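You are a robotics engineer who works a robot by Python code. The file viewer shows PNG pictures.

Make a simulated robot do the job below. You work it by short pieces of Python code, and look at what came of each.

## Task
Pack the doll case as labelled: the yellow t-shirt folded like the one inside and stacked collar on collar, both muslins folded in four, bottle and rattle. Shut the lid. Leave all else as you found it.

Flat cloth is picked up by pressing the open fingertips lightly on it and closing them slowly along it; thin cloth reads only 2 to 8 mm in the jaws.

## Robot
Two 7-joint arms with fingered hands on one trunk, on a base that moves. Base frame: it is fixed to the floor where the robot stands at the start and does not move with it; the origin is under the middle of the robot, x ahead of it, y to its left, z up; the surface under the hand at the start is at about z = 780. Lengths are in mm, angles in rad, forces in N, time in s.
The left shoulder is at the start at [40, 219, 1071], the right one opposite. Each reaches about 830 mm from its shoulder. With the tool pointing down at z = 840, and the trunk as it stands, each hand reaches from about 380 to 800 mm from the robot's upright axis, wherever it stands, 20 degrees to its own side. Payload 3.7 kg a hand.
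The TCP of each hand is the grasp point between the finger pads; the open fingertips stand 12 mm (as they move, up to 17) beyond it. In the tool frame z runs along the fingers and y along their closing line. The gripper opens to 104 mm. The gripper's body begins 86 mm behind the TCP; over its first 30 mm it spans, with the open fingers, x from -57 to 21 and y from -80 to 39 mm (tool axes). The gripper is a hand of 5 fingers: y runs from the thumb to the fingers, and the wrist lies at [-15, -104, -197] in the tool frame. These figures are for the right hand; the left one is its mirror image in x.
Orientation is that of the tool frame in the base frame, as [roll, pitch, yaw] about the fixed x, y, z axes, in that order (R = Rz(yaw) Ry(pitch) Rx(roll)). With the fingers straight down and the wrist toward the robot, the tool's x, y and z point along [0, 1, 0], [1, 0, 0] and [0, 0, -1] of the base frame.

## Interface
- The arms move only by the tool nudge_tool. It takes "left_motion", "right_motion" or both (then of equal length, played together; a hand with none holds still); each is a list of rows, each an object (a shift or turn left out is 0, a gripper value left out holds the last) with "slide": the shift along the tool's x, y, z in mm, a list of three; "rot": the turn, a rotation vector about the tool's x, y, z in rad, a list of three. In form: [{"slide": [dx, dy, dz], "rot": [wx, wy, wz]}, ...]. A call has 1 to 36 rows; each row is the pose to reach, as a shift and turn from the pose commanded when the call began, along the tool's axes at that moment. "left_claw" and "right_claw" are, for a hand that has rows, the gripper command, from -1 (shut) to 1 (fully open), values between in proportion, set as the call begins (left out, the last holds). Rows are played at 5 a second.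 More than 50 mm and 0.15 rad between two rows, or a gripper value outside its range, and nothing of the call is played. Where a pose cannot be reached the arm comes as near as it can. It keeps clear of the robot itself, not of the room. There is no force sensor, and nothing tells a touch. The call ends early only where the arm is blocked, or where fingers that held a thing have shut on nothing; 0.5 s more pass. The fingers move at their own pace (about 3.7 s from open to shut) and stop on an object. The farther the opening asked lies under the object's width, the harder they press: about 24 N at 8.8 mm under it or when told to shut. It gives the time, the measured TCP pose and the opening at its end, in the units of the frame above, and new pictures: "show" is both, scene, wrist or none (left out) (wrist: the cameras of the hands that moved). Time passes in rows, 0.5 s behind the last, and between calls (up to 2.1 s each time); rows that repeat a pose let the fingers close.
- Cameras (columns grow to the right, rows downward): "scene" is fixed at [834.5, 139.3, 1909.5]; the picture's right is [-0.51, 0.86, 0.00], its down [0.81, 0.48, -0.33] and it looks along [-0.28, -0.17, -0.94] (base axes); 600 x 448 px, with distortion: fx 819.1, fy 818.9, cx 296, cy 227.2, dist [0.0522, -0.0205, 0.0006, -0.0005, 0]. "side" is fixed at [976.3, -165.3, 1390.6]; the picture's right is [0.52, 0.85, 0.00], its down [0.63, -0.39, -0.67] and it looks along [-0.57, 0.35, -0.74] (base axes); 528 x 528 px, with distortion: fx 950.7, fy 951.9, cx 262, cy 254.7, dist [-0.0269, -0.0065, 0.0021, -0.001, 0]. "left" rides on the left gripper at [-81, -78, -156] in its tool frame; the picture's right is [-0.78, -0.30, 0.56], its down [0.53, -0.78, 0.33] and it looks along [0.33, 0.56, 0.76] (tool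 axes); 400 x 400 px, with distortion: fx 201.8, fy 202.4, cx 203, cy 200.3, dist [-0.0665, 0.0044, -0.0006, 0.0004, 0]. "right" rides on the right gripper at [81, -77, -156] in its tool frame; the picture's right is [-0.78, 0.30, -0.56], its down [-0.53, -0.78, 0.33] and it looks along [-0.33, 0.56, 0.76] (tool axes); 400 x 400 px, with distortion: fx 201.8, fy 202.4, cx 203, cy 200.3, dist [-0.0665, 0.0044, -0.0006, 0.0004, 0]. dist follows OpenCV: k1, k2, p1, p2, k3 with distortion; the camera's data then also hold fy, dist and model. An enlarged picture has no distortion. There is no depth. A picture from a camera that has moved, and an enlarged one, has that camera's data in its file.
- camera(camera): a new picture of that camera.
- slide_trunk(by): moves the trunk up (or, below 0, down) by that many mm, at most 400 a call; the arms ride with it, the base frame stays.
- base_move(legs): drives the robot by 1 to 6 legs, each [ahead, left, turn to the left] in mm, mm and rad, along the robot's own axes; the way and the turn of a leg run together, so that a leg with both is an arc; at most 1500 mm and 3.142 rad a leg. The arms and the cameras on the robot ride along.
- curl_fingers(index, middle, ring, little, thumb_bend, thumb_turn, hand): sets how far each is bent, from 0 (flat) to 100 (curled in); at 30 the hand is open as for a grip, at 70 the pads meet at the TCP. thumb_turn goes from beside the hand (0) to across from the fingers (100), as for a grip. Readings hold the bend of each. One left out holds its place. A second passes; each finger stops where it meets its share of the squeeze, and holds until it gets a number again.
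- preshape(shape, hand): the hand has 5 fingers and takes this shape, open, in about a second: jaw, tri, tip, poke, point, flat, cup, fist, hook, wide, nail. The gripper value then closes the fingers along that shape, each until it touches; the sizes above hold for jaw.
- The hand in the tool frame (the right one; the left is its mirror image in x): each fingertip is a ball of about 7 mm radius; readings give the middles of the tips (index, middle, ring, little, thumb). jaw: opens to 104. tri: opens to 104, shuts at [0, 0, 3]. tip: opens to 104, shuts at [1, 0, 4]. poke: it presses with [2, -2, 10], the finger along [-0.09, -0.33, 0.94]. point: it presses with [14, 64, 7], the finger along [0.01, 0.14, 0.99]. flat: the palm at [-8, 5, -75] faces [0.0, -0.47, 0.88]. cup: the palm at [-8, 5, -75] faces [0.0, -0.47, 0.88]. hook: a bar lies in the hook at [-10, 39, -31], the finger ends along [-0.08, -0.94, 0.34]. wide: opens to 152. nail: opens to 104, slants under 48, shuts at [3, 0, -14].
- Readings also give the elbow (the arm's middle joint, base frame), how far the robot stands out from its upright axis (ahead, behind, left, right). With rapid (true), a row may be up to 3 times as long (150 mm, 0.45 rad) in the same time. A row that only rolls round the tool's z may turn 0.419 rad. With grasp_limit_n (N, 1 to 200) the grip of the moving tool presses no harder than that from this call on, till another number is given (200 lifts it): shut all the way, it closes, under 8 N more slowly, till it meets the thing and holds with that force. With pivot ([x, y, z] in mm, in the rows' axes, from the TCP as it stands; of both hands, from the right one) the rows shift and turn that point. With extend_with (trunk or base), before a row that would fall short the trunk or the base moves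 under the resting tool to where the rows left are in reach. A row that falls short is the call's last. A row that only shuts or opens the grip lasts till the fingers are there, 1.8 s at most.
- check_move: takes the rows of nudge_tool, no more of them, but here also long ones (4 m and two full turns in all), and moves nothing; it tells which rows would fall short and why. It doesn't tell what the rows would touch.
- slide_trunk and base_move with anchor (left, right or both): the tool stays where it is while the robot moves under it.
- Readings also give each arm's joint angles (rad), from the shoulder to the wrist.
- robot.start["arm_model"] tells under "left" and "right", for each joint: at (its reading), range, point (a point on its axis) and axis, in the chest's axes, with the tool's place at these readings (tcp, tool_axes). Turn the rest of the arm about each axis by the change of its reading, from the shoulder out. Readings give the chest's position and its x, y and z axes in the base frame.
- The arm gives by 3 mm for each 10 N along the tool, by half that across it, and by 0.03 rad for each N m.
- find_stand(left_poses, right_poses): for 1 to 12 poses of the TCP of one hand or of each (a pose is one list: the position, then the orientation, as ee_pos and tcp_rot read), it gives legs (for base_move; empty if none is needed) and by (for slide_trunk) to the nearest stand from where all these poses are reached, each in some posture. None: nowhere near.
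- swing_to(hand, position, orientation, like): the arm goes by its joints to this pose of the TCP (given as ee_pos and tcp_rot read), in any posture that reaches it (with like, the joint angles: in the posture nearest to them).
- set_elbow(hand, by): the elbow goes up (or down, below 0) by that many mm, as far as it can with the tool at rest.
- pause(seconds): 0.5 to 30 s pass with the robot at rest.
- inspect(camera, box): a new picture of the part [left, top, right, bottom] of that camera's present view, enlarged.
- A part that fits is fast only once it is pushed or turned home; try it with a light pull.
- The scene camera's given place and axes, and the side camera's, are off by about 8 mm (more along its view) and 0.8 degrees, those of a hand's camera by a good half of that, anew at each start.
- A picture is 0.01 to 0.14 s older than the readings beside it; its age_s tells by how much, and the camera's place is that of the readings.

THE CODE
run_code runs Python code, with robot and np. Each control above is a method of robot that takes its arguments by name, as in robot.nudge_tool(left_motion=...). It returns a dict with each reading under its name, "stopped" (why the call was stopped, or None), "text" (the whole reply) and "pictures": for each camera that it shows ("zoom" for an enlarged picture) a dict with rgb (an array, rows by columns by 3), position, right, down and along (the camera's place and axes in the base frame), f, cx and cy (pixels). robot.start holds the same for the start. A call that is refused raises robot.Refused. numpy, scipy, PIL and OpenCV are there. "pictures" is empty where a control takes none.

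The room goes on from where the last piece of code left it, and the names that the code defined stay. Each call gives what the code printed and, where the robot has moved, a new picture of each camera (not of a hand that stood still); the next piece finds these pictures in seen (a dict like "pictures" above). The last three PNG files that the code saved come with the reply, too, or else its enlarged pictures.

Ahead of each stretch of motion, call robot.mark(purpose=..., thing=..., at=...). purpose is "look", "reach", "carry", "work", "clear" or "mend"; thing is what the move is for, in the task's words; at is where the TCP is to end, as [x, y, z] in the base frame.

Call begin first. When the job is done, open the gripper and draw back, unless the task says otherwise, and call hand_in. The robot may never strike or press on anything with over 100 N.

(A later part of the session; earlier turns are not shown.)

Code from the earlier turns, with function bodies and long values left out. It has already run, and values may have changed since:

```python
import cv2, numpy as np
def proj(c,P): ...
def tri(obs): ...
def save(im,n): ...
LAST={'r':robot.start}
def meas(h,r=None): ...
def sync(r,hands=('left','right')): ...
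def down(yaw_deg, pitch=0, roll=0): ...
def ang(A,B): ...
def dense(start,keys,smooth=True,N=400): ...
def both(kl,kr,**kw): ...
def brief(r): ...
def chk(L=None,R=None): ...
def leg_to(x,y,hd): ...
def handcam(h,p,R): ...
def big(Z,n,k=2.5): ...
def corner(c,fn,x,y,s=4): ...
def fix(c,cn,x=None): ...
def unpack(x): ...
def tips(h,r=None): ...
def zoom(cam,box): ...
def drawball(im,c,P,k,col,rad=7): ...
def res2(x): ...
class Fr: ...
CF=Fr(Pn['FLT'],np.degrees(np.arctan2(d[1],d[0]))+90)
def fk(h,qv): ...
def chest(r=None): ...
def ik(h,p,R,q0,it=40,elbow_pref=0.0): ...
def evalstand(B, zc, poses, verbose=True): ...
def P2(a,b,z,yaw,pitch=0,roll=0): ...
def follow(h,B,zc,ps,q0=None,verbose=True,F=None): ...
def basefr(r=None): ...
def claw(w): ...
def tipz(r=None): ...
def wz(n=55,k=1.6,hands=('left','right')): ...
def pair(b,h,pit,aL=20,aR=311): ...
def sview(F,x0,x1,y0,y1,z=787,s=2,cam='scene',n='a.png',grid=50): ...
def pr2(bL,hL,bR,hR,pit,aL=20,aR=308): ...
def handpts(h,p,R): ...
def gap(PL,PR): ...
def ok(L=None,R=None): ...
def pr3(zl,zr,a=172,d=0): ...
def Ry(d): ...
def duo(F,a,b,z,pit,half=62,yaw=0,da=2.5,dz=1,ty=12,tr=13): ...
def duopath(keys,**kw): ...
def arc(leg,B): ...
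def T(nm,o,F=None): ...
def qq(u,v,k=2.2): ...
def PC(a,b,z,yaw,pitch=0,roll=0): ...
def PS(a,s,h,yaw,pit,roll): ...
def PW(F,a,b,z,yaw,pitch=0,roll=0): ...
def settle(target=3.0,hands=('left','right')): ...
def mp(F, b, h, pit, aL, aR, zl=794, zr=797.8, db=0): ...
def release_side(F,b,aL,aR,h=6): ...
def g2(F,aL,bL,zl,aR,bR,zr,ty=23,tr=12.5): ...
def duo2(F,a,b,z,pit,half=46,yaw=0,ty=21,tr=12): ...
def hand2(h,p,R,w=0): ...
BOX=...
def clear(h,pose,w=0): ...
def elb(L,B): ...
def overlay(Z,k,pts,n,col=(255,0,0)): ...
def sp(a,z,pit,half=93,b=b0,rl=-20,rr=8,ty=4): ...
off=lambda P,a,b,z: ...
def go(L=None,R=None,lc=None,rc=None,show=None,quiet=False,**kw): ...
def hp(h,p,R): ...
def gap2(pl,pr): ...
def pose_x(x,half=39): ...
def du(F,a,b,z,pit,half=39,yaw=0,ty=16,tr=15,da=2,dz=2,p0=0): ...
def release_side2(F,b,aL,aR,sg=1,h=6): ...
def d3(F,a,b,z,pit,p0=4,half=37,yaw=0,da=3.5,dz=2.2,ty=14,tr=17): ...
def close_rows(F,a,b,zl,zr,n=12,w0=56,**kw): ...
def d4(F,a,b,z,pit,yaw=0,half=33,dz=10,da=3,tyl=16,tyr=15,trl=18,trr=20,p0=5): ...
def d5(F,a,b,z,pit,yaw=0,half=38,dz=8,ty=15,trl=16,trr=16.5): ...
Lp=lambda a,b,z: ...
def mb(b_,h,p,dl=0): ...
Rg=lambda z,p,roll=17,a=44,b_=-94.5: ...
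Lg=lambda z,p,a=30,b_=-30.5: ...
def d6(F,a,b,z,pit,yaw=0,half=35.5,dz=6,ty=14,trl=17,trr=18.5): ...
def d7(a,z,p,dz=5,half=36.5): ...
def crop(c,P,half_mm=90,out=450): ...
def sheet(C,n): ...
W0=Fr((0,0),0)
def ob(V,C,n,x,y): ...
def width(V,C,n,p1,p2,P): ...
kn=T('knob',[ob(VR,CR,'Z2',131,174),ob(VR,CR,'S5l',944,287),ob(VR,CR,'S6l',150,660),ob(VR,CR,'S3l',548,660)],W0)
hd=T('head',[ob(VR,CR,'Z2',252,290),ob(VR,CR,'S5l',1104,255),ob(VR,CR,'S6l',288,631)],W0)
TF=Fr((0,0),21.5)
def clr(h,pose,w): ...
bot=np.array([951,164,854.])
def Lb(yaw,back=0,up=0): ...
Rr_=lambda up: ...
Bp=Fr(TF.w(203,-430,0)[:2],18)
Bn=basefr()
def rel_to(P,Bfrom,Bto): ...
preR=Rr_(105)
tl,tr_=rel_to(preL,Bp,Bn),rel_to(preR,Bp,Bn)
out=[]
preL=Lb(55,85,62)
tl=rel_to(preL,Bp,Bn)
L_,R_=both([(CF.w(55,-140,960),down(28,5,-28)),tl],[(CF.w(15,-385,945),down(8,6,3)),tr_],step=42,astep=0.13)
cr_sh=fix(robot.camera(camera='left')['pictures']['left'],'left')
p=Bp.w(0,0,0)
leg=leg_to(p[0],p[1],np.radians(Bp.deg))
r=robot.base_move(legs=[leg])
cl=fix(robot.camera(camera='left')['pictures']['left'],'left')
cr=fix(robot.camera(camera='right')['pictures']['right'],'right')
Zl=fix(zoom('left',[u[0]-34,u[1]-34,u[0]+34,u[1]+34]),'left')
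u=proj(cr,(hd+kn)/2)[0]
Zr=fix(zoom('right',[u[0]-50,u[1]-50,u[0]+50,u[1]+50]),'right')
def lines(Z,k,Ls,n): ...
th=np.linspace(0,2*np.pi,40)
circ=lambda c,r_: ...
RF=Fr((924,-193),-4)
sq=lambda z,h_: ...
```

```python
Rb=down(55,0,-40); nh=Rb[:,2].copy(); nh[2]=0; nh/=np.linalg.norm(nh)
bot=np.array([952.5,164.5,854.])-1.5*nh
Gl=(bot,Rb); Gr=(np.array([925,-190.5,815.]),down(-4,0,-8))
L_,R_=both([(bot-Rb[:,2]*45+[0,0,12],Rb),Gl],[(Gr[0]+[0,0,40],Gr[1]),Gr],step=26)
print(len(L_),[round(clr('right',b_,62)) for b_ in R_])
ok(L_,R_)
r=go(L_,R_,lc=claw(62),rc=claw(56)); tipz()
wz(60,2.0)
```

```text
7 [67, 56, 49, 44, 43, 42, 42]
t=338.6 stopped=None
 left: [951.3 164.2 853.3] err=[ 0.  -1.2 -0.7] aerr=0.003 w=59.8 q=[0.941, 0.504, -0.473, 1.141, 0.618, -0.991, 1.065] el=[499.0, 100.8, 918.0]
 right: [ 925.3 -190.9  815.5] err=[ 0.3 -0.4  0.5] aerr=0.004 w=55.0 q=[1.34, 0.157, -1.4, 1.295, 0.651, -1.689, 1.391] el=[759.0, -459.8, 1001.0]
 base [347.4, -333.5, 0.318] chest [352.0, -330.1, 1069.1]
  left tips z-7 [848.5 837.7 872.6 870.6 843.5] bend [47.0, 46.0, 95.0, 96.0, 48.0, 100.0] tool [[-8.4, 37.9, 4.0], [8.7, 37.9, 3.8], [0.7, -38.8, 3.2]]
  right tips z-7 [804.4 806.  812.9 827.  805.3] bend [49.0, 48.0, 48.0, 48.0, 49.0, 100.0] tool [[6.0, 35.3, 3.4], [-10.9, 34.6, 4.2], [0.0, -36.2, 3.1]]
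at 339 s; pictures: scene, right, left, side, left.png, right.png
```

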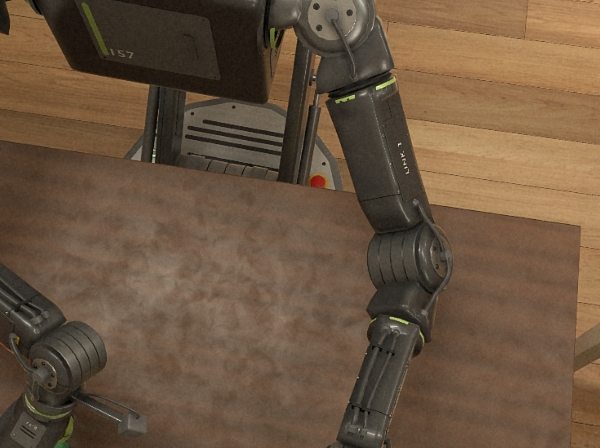

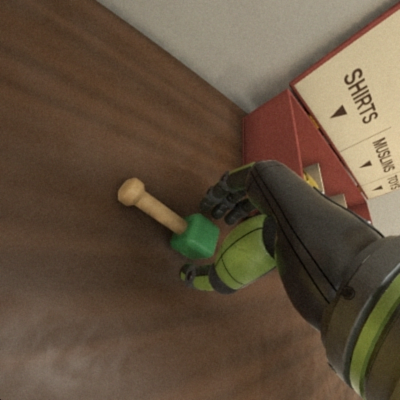

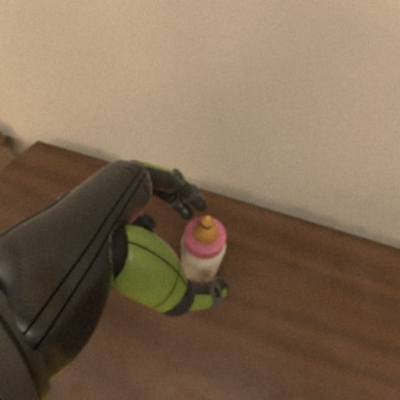

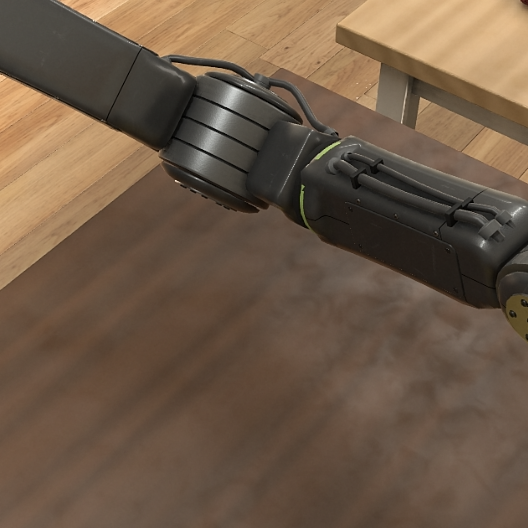

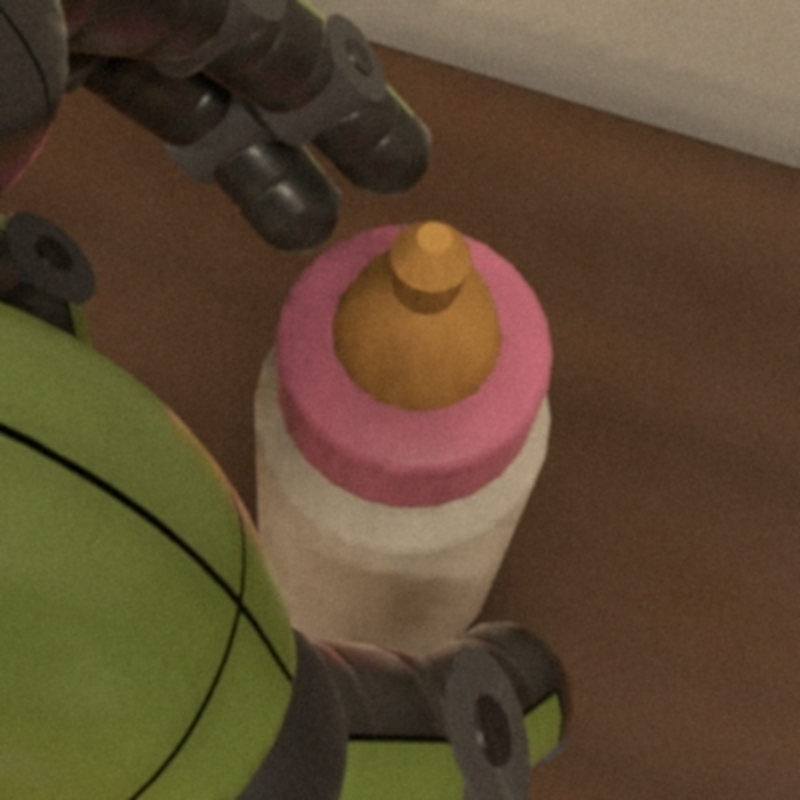

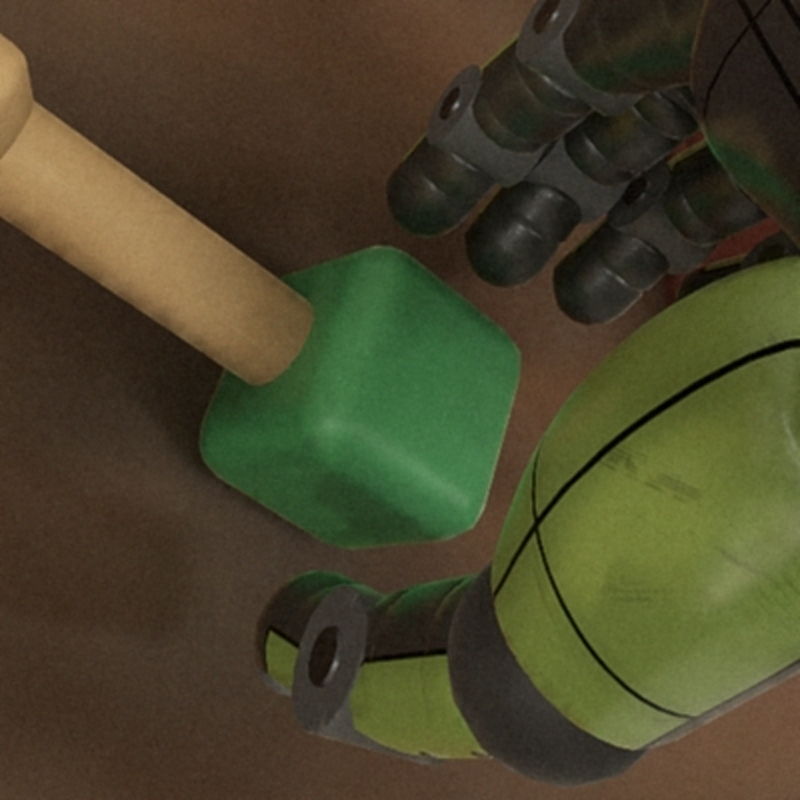

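```python
def wzz(h,n=60):
    u=proj(fix(robot.camera(camera=h)['pictures'][h],h),meas(h)[0])[0]; return fix(zoom(h,[u[0]-n,u[1]-n,u[0]+n,u[1]+n]),h)
Zl2,Zr2=wzz('left'),wzz('right')
T('teat',[(Zl,qq(529,277)),(Zl2,qq(434,236,2))],W0)
T('rattle top corner',[(Zr,qq(603,577)),(Zr2,qq(330,428,2))],W0)
T('rattle top corner2',[(Zr,qq(752,637)),(Zr2,qq(465,508,2))],W0)
lines(Zl2,2,[(circ([952.5,164.5,843],20.5),(0,255,255)),(circ([952.5,164.5,865],18),(0,0,255)),(circ([952.5,164.5,851],18),(0,255,0)),(circ([952.5,164.5,890],2),(255,0,0))],'a.png')
RF=Fr((925,-193),-4)
lines(Zr2,2,[(sq(787,17),(255,0,0)),(sq(821,17),(0,0,255))],'b.png')
```

```text
teat [953.4 165.4 889.2] [0.5 0.5]
rattle top corner [ 912.1 -176.8  820.7] [1. 1.]
rattle top corner2 [ 913.3 -204.2  818.4] [0.3 0.3]
at 339 s; pictures: a.png, b.png
```

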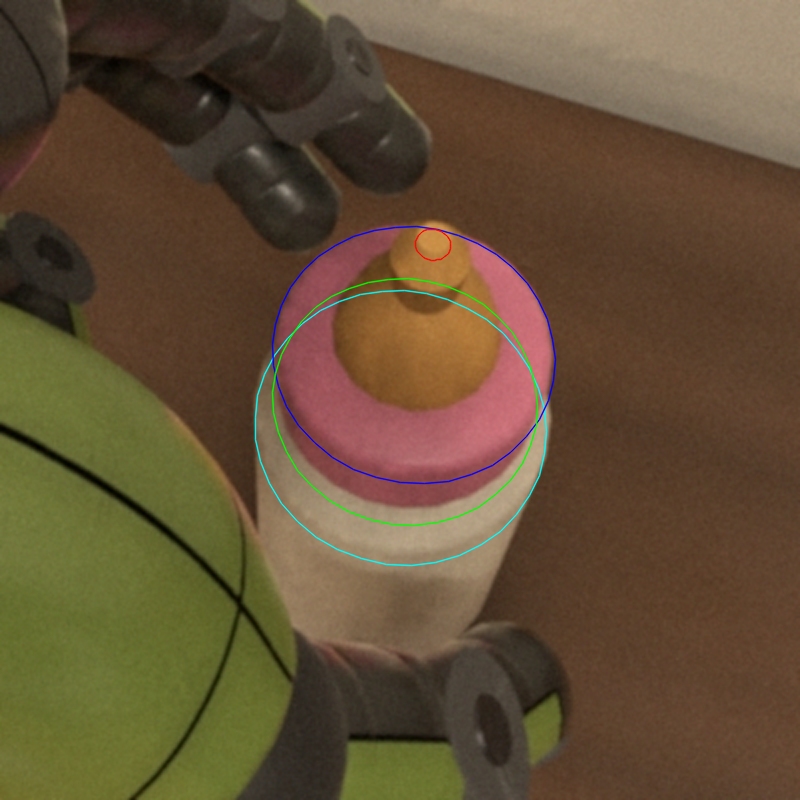

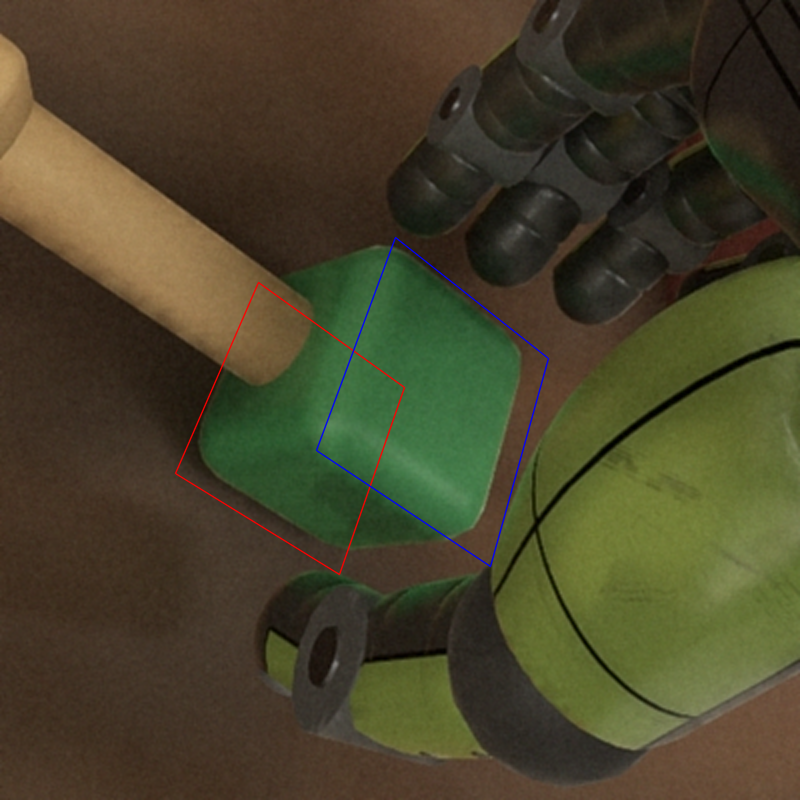

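```python
Gl=(Gl[0]+[1,1.5,0.3],Gl[1]); Gr=(Gr[0]+[0,2.5,-0.8],Gr[1])
r=go([Gl]*7,[Gr]*7,lc=-1,rc=-1,grasp_limit_n=12); tipz()
wz(60,2.0)
```

```text
t=340.4 stopped=None
 left: [952.2 166.6 854.5] err=[-0.1 -0.3  0.2] aerr=0.004 w=31.7 q=[0.948, 0.504, -0.473, 1.129, 0.62, -0.988, 1.056] el=[500.0, 101.0, 920.1]
 right: [ 925.4 -188.   814.6] err=[0.4 0.  0.4] aerr=0.004 w=29.4 q=[1.339, 0.148, -1.4, 1.283, 0.648, -1.686, 1.389] el=[758.1, -456.9, 1000.2]
 base [347.4, -333.5, 0.318] chest [351.8, -330.3, 1069.1]
  left tips z-7 [850.  840.3 875.7 874.2 845.7] bend [60.0, 59.0, 97.0, 98.0, 57.0, 100.0] tool [[-8.7, 20.5, 4.0], [6.9, 22.3, 3.7], [-0.4, -24.9, 2.6]]
  right tips z-7 [802.7 805.5 811.1 825.6 804.1] bend [58.0, 59.0, 61.0, 63.0, 57.0, 100.0] tool [[6.3, 22.2, 4.1], [-11.2, 21.3, 3.8], [1.3, -24.5, 3.3]]
at 340 s; pictures: scene, right, left, side, left.png, right.png
```

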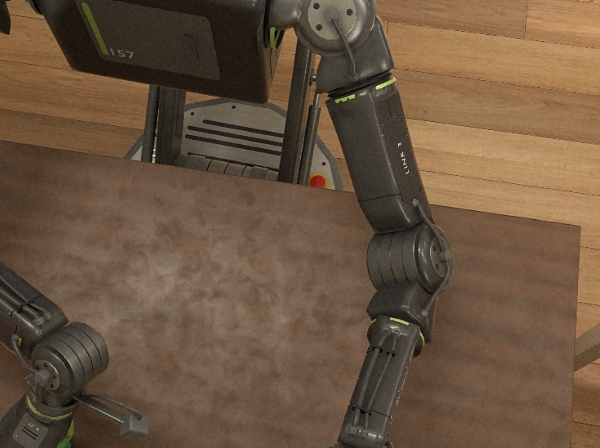

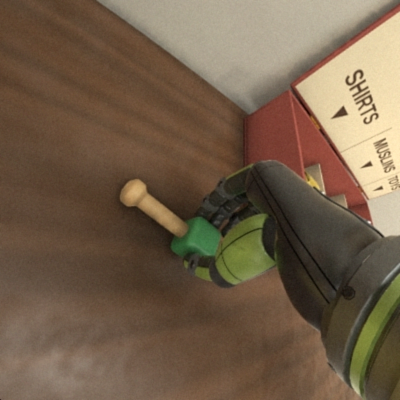

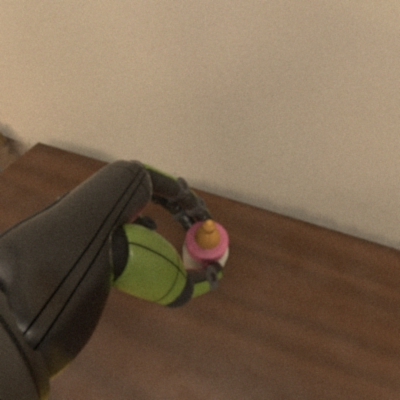

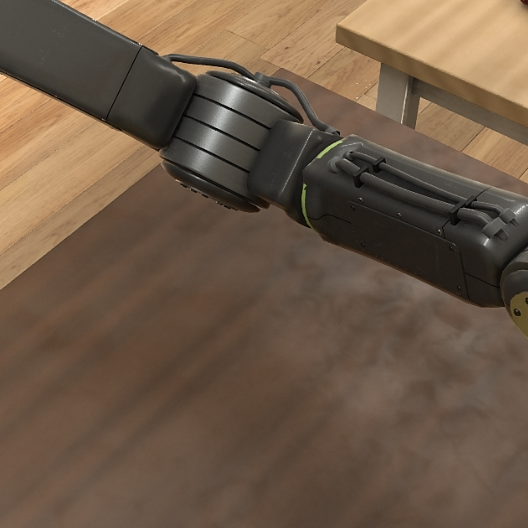

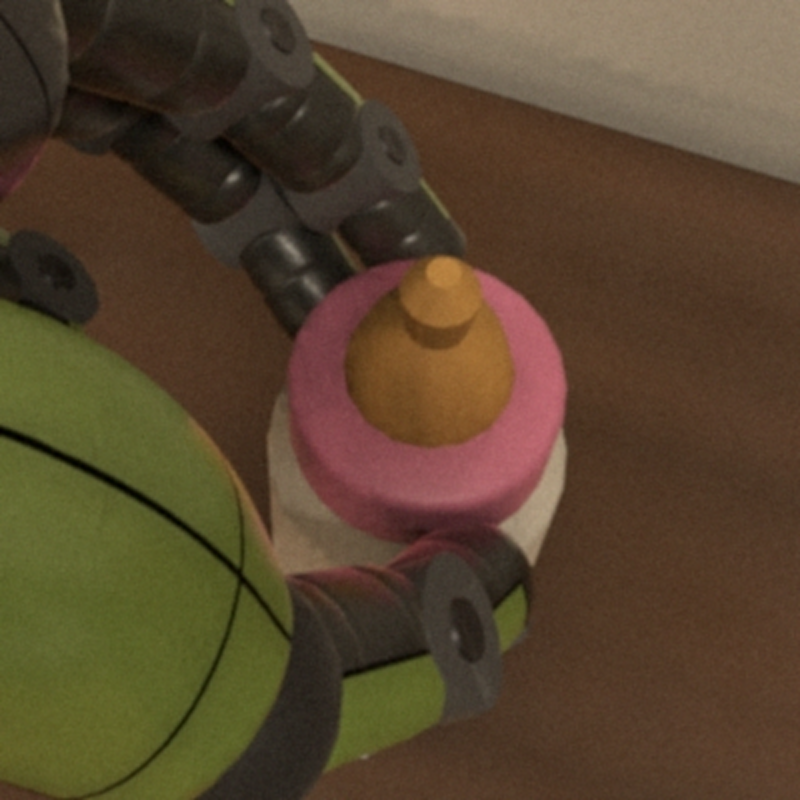

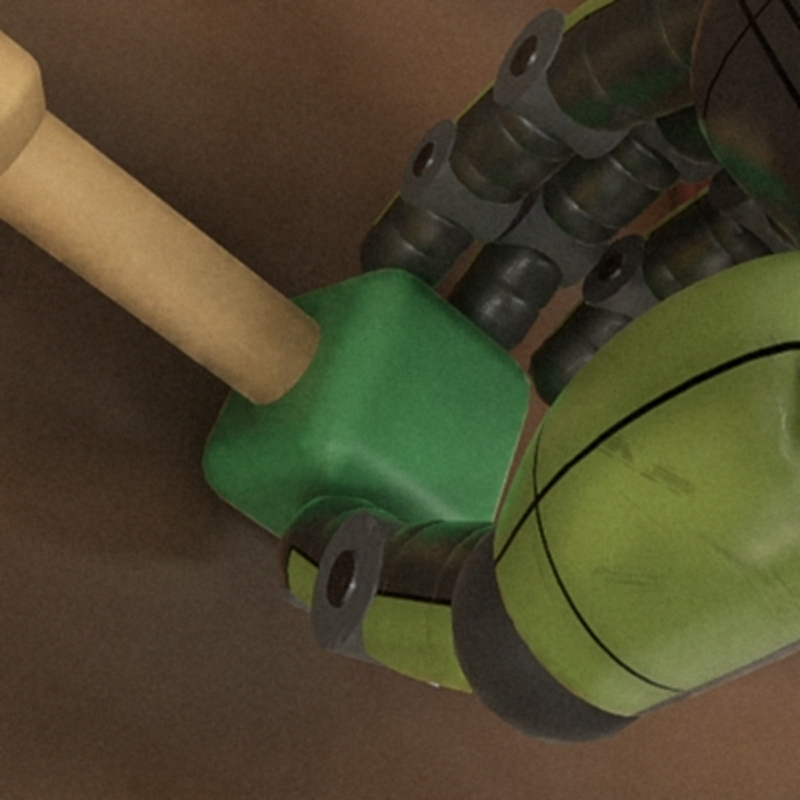

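```python
pl,Rl=meas('left'); pr,Rr=meas('right')
BOT=[(Rl.T@(np.array([953,165.5,z_])-pl),r_) for z_,r_ in ((884,6),(872,11),(857,18),(835,21),(815,21),(800,22))]
RAT=[(Rr.T@(np.array(p_)-pr),r_) for p_,r_ in (((925.5,-191,804),22),((927,-160,803),7),((928,-140,802),7),((930,-116,801),12.5))]
def objclr(O,pose):
    m=1e9
    for c_,r_ in O:
        P=CF.l(pose[0]+pose[1]@c_)
        for bx in BOX.values():
            lo=np.array([b_[0] for b_ in bx]); hi=np.array([b_[1] for b_ in bx]); m=min(m,np.linalg.norm(np.maximum(0,np.maximum(lo-P,P-hi)))-r_)
    return m
Bd=Fr(CF.w(-515,-430,0)[:2],CF.deg-10); Bn=basefr()
hl=PC(115,-455,975,-80,0,12); hr=PC(25,-590,985,70,0,-15)
print('gap',gap2(hl,hr),gap2(PC(155,-475,845,-90,0,20),hr),gap2(PC(155,-475,930,-90,0,20),hr))
o=follow('right',Bd,1069,[hr],F=CF); print(TF.l(Bd.w(o[0][2][3][0],o[0][2][3][1],0)))
out=[]
for t in np.linspace(0,1,11):
    Bt=Fr((Bn.w(0,0,0)*(1-t)+Bd.w(0,0,0)*t)[:2],Bn.deg*(1-t)+Bd.deg*t)
    a_,b_=rel_to(hl,Bd,Bt),rel_to(hr,Bd,Bt)
    out.append((round(clr('left',a_,32)),round(objclr(BOT,a_)),round(clr('right',b_,30)),round(objclr(RAT,b_))))
print(out)
tl,tr_=rel_to(hl,Bd,Bn),rel_to(hr,Bd,Bn); print(TF.l(tl[0]),TF.l(tr_[0]),CF.l(tl[0]),CF.l(tr_[0]))
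kl=[(Gl[0]+[-3,0,30],Gl[1]),(TF.w(915,-235,950),down(20,0,-28)),(TF.w(880,-300,975),down(-20,0,-8)),tl]
kr=[(Gr[0]+[0,0,35],Gr[1]),(Gr[0]+[-12,-12,115],down(20,0,-8)),(tr_[0]*0.6+Gr[0]*0.4+[0,0,55],down(55,0,-12)),tr_]
L_,R_=both(kl,kr,step=36,astep=0.14)
print(len(L_),[round(gap2(a_,b_)[0]) for a_,b_ in zip(L_,R_)]); print([round(min(clr('right',b_,30),objclr(RAT,b_))) for b_ in R_]); print([round(objclr(BOT,a_)) for a_ in L_])
ok(L_,R_)
```

```text
gap (np.float64(68.11237958727774), (np.int64(9), np.int64(10))) (np.float64(107.11611010834326), (np.int64(8), np.int64(12))) (np.float64(82.27211378698732), (np.int64(8), np.int64(10)))
r [  25. -590.  985.] err 0.0 marg 0.77 reach 481 [ 1.58  0.54 -1.22  1.46  1.64 -1.24 -0.56] el [ 320. -367. 1079.] wr [ 503. -160. 1179.]
[  381.3423145  -1401.35966591     0.        ]
[(218, 235, 124, 113), (161, 172, 107, 84), (113, 110, 102, 80), (86, 56, 99, 78), (88, 43, 97, 77), (98, 84, 96, 76), (105, 91, 96, 76), (99, 78, 96, 76), (89, 80, 96, 76), (79, 70, 96, 76), (71, 60, 102, 88)]
[ 829.59610376 -388.72342708  975.        ] [ 756.01191277 -533.32760004  985.        ] [ -7.50412292 230.71368223 975.        ] [-53.52712243  75.12806748 985.        ]
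17 [177, 180, 187, 194, 201, 206, 208, 209, 211, 212, 198, 179, 158, 136, 110, 82, 68]
[46, 51, 59, 71, 84, 89, 94, 98, 102, 104, 106, 108, 110, 111, 112, 113, 113]
[425, 425, 419, 409, 398, 387, 378, 369, 360, 349, 336, 322, 306, 287, 267, 247, 235]
at 340 s; pictures: scene, side
```

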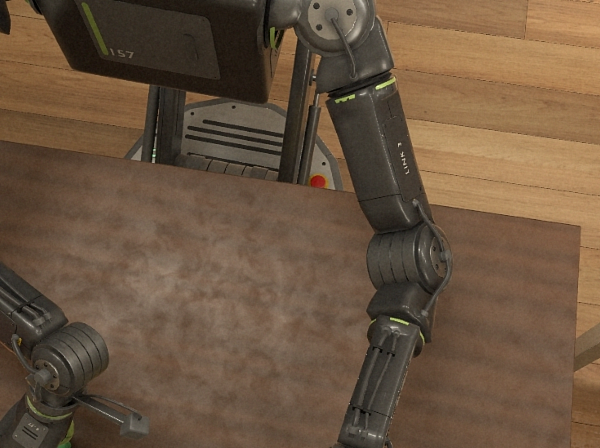

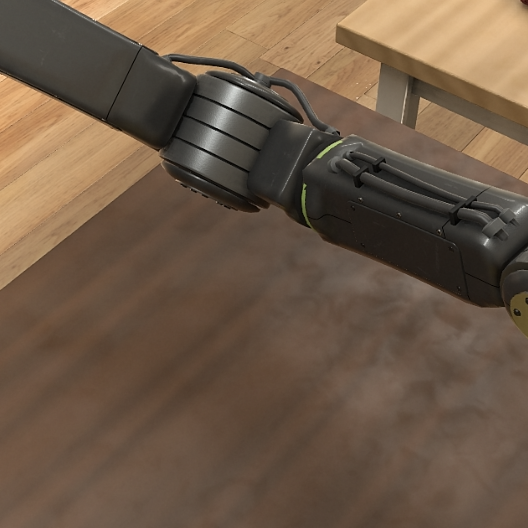

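```python
for i,(a,b) in enumerate(zip(L_,R_)): print(i,a[0].round(0),b[0].round(0), round(gap2(a,b)[0]))
ok(L_,R_)
robot.mark(purpose='carry',thing='bottle and rattle',at=[float(x) for x in tl[0]])
r=go(L_,R_)
wz(70,1.3)
```

```text
0 [951. 167. 872.] [ 925. -188.  830.] 177
1 [947. 165. 899.] [ 925. -188.  860.] 180
2 [944. 157. 917.] [ 921. -191.  887.] 187
3 [942. 145. 931.] [ 917. -196.  911.] 194
4 [940. 131. 942.] [ 913. -200.  928.] 201
5 [938. 117. 950.] [ 912. -202.  940.] 206
6 [936. 106. 956.] [ 911. -203.  950.] 208
7 [934.  94. 963.] [ 911. -204.  959.] 209
8 [933.  82. 968.] [ 910. -205.  966.] 211
9 [932.  69. 972.] [ 910. -206.  971.] 212
10 [930.  55. 974.] [ 908. -208.  974.] 198
11 [928.  39. 975.] [ 907. -210.  977.] 179
12 [926.  21. 975.] [ 906. -212.  980.] 158
13 [923.   1. 975.] [ 904. -214.  982.] 136
14 [920. -22. 975.] [ 902. -216.  984.] 110
15 [916. -45. 975.] [ 900. -218.  985.] 82
16 [914. -58. 975.] [ 899. -219.  985.] 68
t=344.3 stopped=None
 left: [914.2 -59.4 974.5] err=[-0.1 -1.8 -0.5] aerr=0.001 w=29.4 q=[1.351, 0.291, -0.716, 1.171, 1.197, -1.522, -0.634] el=[581.9, 57.8, 1018.0]
 right: [ 899.5 -220.9  985.3] err=[ 0.6 -1.8  0.3] aerr=0.006 w=29.4 q=[1.478, 0.518, -1.054, 1.487, 1.536, -1.344, -0.552] el=[770.0, -572.9, 1053.9]
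 base [347.4, -333.5, 0.318] chest [352.5, -331.5, 1070.1]
at 344 s; pictures: scene, right, left, side, left.png, right.png
```

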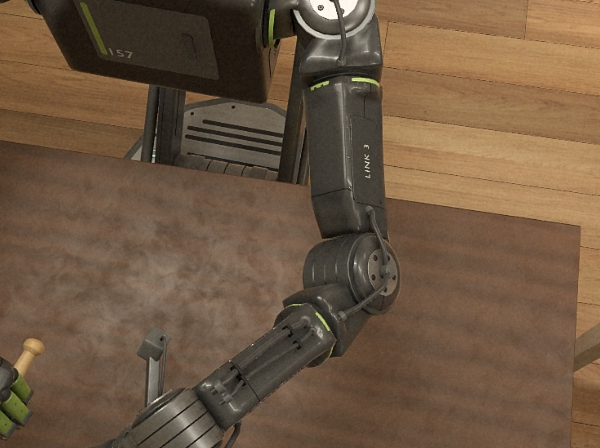

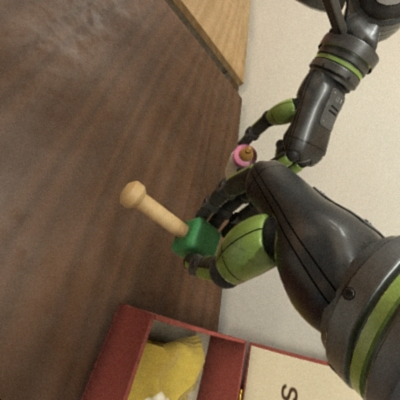

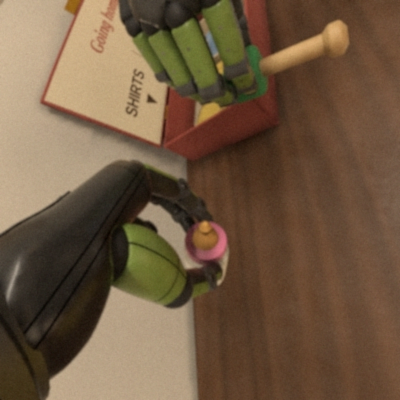

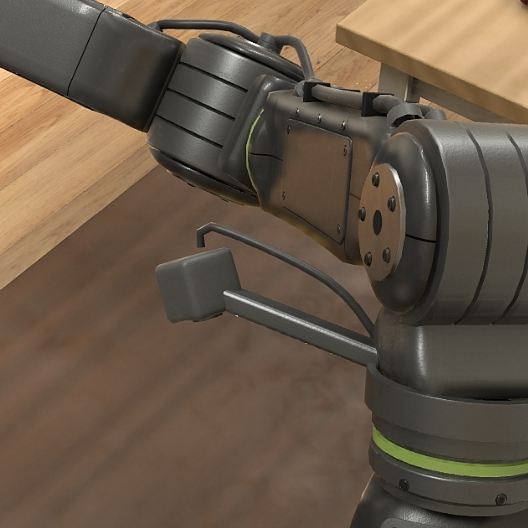

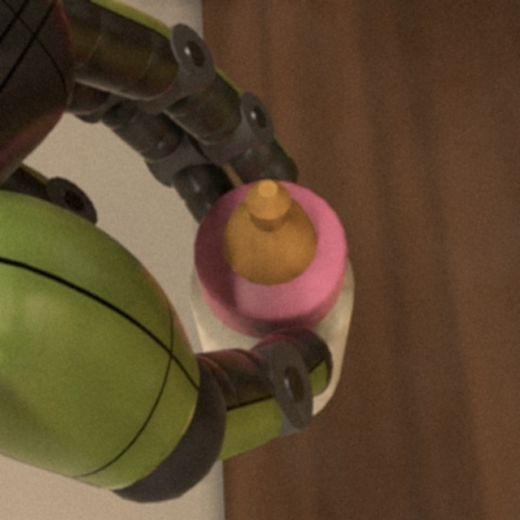

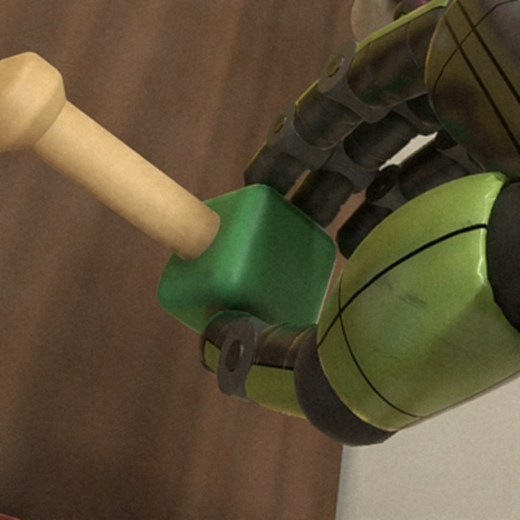

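```python
r=LAST['r']
print(r['text'][:1800])
B0=basefr()
for nm in ('left','right'):
    e=np.array(r[nm+'_elbow']); 
    e2=Bd.w(*B0.l(e)); print(nm,'elbow at Bd',TF.l(e2).round(0), CF.l(e2).round(0))
print(BOT,RAT)
for h in ('left','right'):
    q=rel_to(meas(h),B0,Bd); print(h,CF.l(q[0]).round(1))
```

```text
clock: 344.3
left_ee_pos: [914.2, -59.4, 974.5]
left_tcp_rot: [3.142, -0.208, 0.667]
left_grip_width: 29.4
left_shape: tri
left_bend: [60.0, 60.0, 100.0, 100.0, 56.0, 100.0]
left_fingertips: [[-8.7, 20.5, 4.0], [8.9, 20.9, 4.8], [25.0, -4.5, -66.7], [37.6, -5.4, -69.8], [0.6, -24.2, 2.5]]
left_joint angles: [1.351, 0.291, -0.716, 1.171, 1.197, -1.522, -0.634]
left_elbow: [581.9, 57.8, 1018.0]
right_ee_pos: [899.5, -220.9, 985.3]
right_tcp_rot: [3.138, 0.258, -3.001]
right_grip_width: 29.4
right_shape: jaw
right_bend: [59.0, 59.0, 61.0, 64.0, 57.0, 100.0]
right_fingertips: [[6.3, 22.2, 4.1], [-11.3, 21.0, 4.1], [-27.7, 19.1, -0.6], [-43.7, 17.3, -11.9], [-0.7, -24.4, 3.4]]
right_joint angles: [1.478, 0.518, -1.054, 1.487, 1.536, -1.344, -0.552]
right_elbow: [770.0, -572.9, 1053.9]
left joints allow a turn about the tool's z of: [0.698, -2.967]
right joints allow a turn about the tool's z of: [3.665, -1.396]
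trunk travel left (down, up): [-308.0, 164.0]
robot x, y, heading: [347.4, -333.5, 0.318]
stands out: [670.0, 390.0, 380.0, 440.0]
chest position: [352.5, -331.5, 1070.1]
chest axes: [[0.9494, 0.3141, -0.003], [-0.3141, 0.9494, 0.0002], [0.0029, 0.0008, 1.0]]
left elbow at Bd [ 638. -787. 1018.] [-123. -196. 1018.]
right elbow at Bd [  390. -1397.  1054.] [-256. -841. 1054.]
[(array([-19.85802582,  -0.42703205, -21.8535227 ]), 6), (array([-12.18262103,  -0.43249888, -12.62919988]), 11), (array([-2.58836504, -0.43933241, -1.09879636]), 18), (array([11.4832104 , -0.44935493, 15.81246214]), 21), (array([24.27555172, -0.45846631, 31.1863335 ]), 21), (array([33.86980771, -0.46529985, 42.71673702]), 22)] [(array([-1.46613133,  0.27274768, 10.91540506]), 22), (array([29.39492467, -0.41174975,  7.54247079]), 7), (array([49.35740923, -0.82244495,  5.71749409]), 7), (array([73.3403122 , -0.51654839,  3.32442238]), 12.5)]
left [ 114.  -456.5  974.5]
right [  24.7 -591.8  985.3]
at 344 s; pictures: none, as the robot has not moved
```

```python
def overlay(h,O,n=75,k=1.5):
    Z=wzz(h,n); p,R=meas(h); items=[]
    for c_,r_ in O:
        P=p+R@c_; d=P-np.array(Z['position']); d/=np.linalg.norm(d); e1=np.cross(d,[0,0,1.]); e1/=np.linalg.norm(e1); e2=np.cross(d,e1)
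        items.append(([P+r_*(np.cos(t)*e1+np.sin(t)*e2) for t in np.linspace(0,2*np.pi,25)],(0,255,255)))
    lines(Z,k,items,h+'_ov.png'); return Z
Zl=overlay('left',BOT); Zr=overlay('right',RAT,95)
```

```text
at 344 s; pictures: left_ov.png, right_ov.png
```

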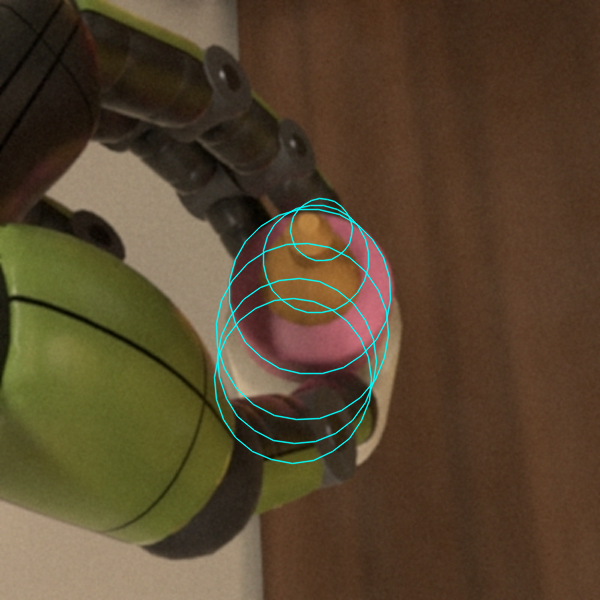

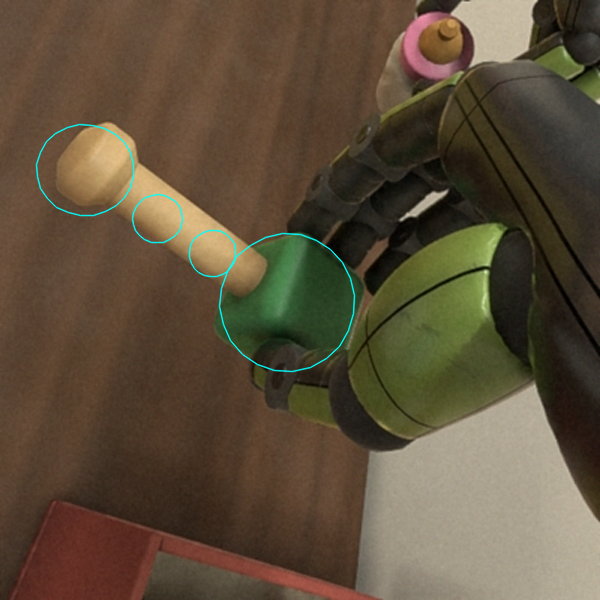

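```python
cr=fix(robot.camera(camera='right')['pictures']['right'],'right')
u=proj(cr,meas('left')[0])[0]; print(u)
Zr2=fix(zoom('right',[u[0]-35,u[1]-30,u[0]+35,u[1]+40]),'right'); big(Zr2,'r2.png',1.5); print(Zr2['rgb'].shape)
Zl2=wzz('left',35); big(Zl2,'l2.png',1.5); print(Zl2['rgb'].shape)
```

```text
[241.64495743 158.1047953 ]
(400, 400, 3)
(400, 400, 3)
at 344 s; pictures: r2.png, l2.png
```

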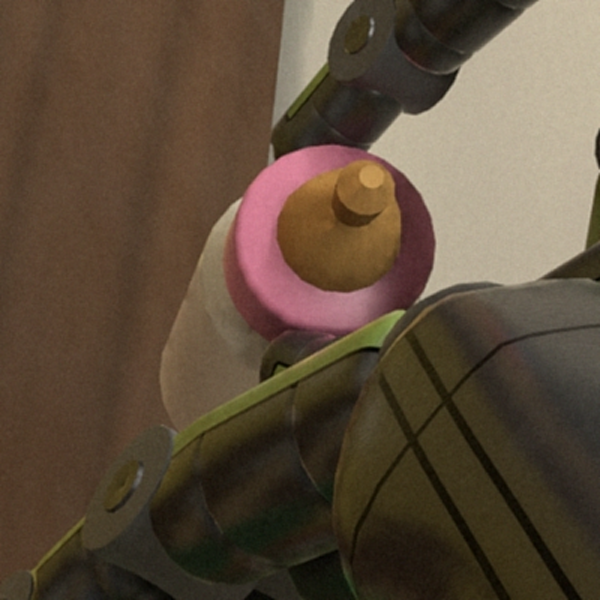

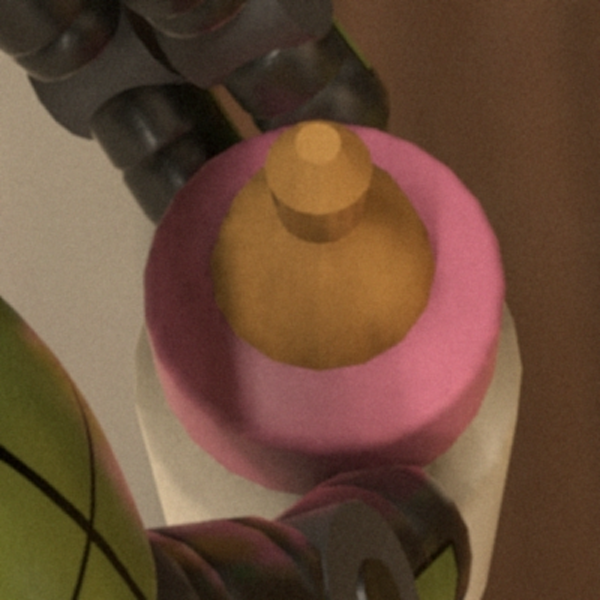

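```python
p,R=meas('left'); 
def tool(P): return (R.T@(P-p)).round(1)
Pt,e=tri([(Zr2,qq(371,176,1.5)),(Zl2,qq(317,143,1.5))]); print('tip',tool(Pt),e)
Pc,e=tri([(Zr2,qq(336,238,1.5)),(Zl2,qq(323,285,1.5))]); print('collar top',tool(Pc),e)
Pc2,e=tri([(Zr2,qq(339,229,1.5)),(Zl2,qq(322,262,1.5))]); print('teat base',tool(Pc2),e)
ax=(Pc-Pt)/np.linalg.norm(Pc-Pt); print(R.T@ax, ax, np.linalg.norm(Pc-Pt))
def cyl(P0,ax,s,r_):
    e1=np.cross(ax,[0,1,0.3]); e1/=np.linalg.norm(e1); e2=np.cross(ax,e1)
    return [P0+ax*s+r_*(np.cos(t)*e1+np.sin(t)*e2) for t in np.linspace(0,2*np.pi,37)]
it=[(cyl(Pt,ax,s,r_),c) for s,r_,c in [(22,16,(0,255,255)),(45,20.5,(255,255,0)),(107,20.5,(0,255,0))]]
Zr3=fix(zoom('right',[u[0]-50,u[1]-40,u[0]+40,u[1]+50]),'right')
lines(Zr3,1.5,it,'r2.png'); lines(Zl,1.5,it,'l2.png')
```

```text
tip [-18.5   0.1 -28.9] [2.7 2.7]
collar top [-3.7 -1.6 -8. ] [2.9 2.9]
teat base [ -6.3  -1.1 -11.4] [2.7 2.7]
[ 0.57662287 -0.06737144  0.81422795] [ 0.53349411  0.50623529 -0.67757646] 25.679758565843265
at 344 s; pictures: r2.png, l2.png
```

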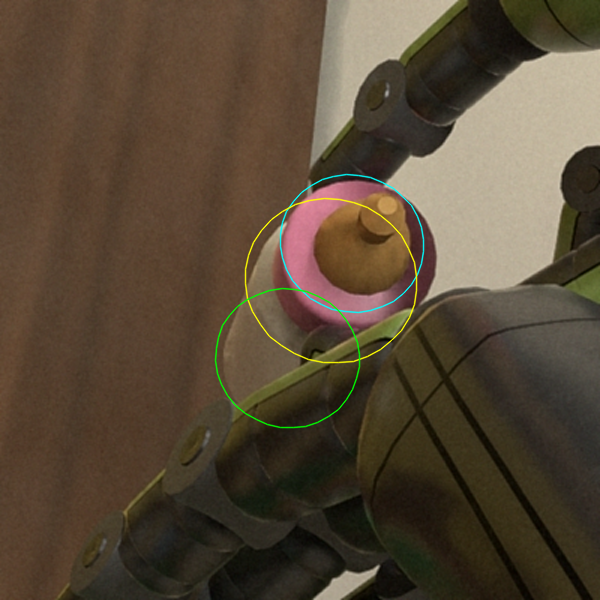

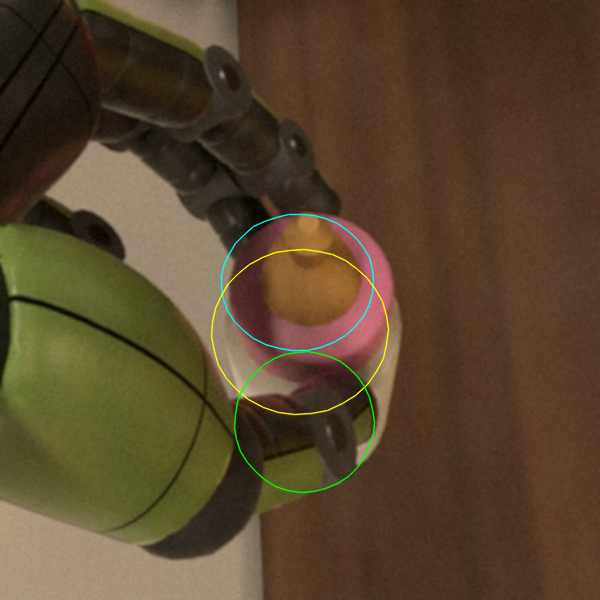

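```python
p=Bd.w(0,0,0); lg=leg_to(p[0],p[1],np.radians(Bd.deg)); print(lg)
robot.mark(purpose='carry',thing='bottle and rattle',at=[float(x) for x in hl[0]])
r=robot.base_move(legs=[lg]); sync(r); brief(r); print(r['text'][:300])
for h in ('left','right'): print(h,CF.l(meas(h)[0]).round(1))
print(TF.l(np.array(r['right_elbow'])))
```

```text
[114.20933778869944, -497.4228551963948, -0.3003988818435477]
t=347.7 stopped=None
 left: [1166.4 -697.3  974.9] err=[0. 0. 0.] aerr=0.000 w=28.2 q=[1.354, 0.29, -0.716, 1.166, 1.197, -1.522, -0.635] el=[881.0, -490.1, 1019.2]
 right: [1105.8 -848.1  985.4] err=[0. 0. 0.] aerr=0.000 w=30.7 q=[1.48, 0.517, -1.056, 1.487, 1.534, -1.344, -0.548] el=[881.0, -1149.0, 1054.0]
 base [545.0, -798.2, 0.028] chest [550.0, -798.2, 1069.9]
clock: 347.7
left_ee_pos: [1166.4, -697.3, 974.9]
left_tcp_rot: [-3.14, -0.208, 0.377]
left_grip_width: 28.2
left_shape: tri
left_bend: [60.0, 60.0, 100.0, 100.0, 57.0, 100.0]
left_fingertips: [[-9.8, 19.7, 4.3], [9.0, 19.9, 3.4], [25.0, -4.5, -66.7], [37.6, -5.4, -69.8], [0.6, -24.2, 2.5]]
left_joi
left [ 117.8 -445.3  974.9]
right [  29.5 -581.8  985.4]
[  398.58796789 -1391.93736636  1054.        ]
at 348 s; pictures: scene, right, left, side
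```

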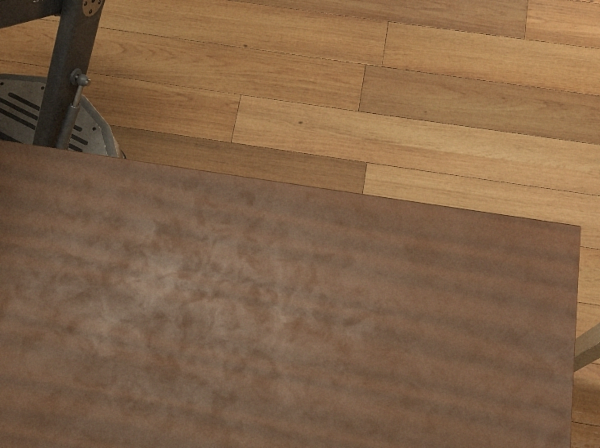

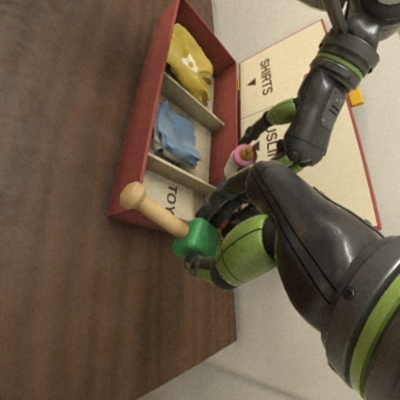

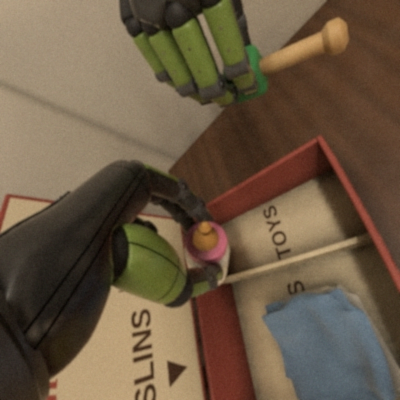

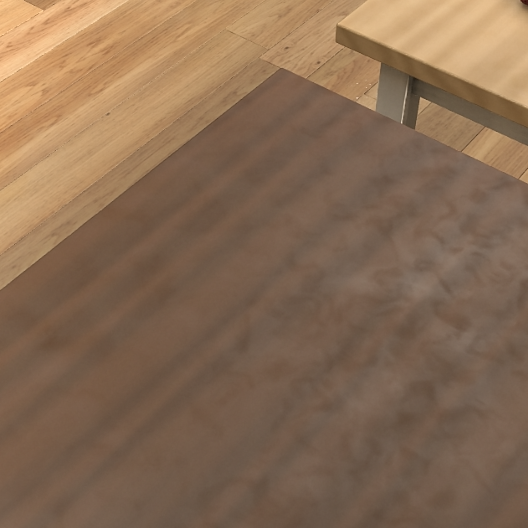

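```python
print(BOX)
cl=fix(robot.camera(camera='left')['pictures']['left'],'left'); cr=fix(robot.camera(camera='right')['pictures']['right'],'right')
Zl=fix(zoom('left',[180,120,400,340]),'left'); Zr=fix(zoom('right',[90,90,260,260]),'right')
def caseitems(dz=0):
    it=[]
    it.append(([CF.w(a,b,877+dz) for a,b in [(0,-4),(237,-4),(237,-533),(0,-533),(0,-4)]],(0,255,255)))
    it.append(([CF.w(a,b,790+dz) for a,b in [(8,-427),(230,-427),(230,-526),(8,-526),(8,-427)]],(0,255,0)))
    it.append(([CF.w(a,b,840+dz) for a,b in [(8,-424),(230,-424)]],(255,255,0)))
    return it
lines(Zl,2.2,caseitems(),'l2.png'); lines(Zr,2.2,caseitems(8),'r2.png')
```

```text
{'front': ((0, 8), (-533, -4), (780, 877)), 'back': ((230, 237), (-533, -4), (780, 877)), 'left': ((0, 237), (-12, -4), (780, 877)), 'right': ((0, 237), (-533, -526), (780, 877)), 'd1': ((0, 237), (-229, -222), (780, 841)), 'd2': ((0, 237), (-427, -421), (780, 841)), 'lid': ((238, 262), (-533, -4), (877, 1120))}
at 348 s; pictures: l2.png, r2.png
```

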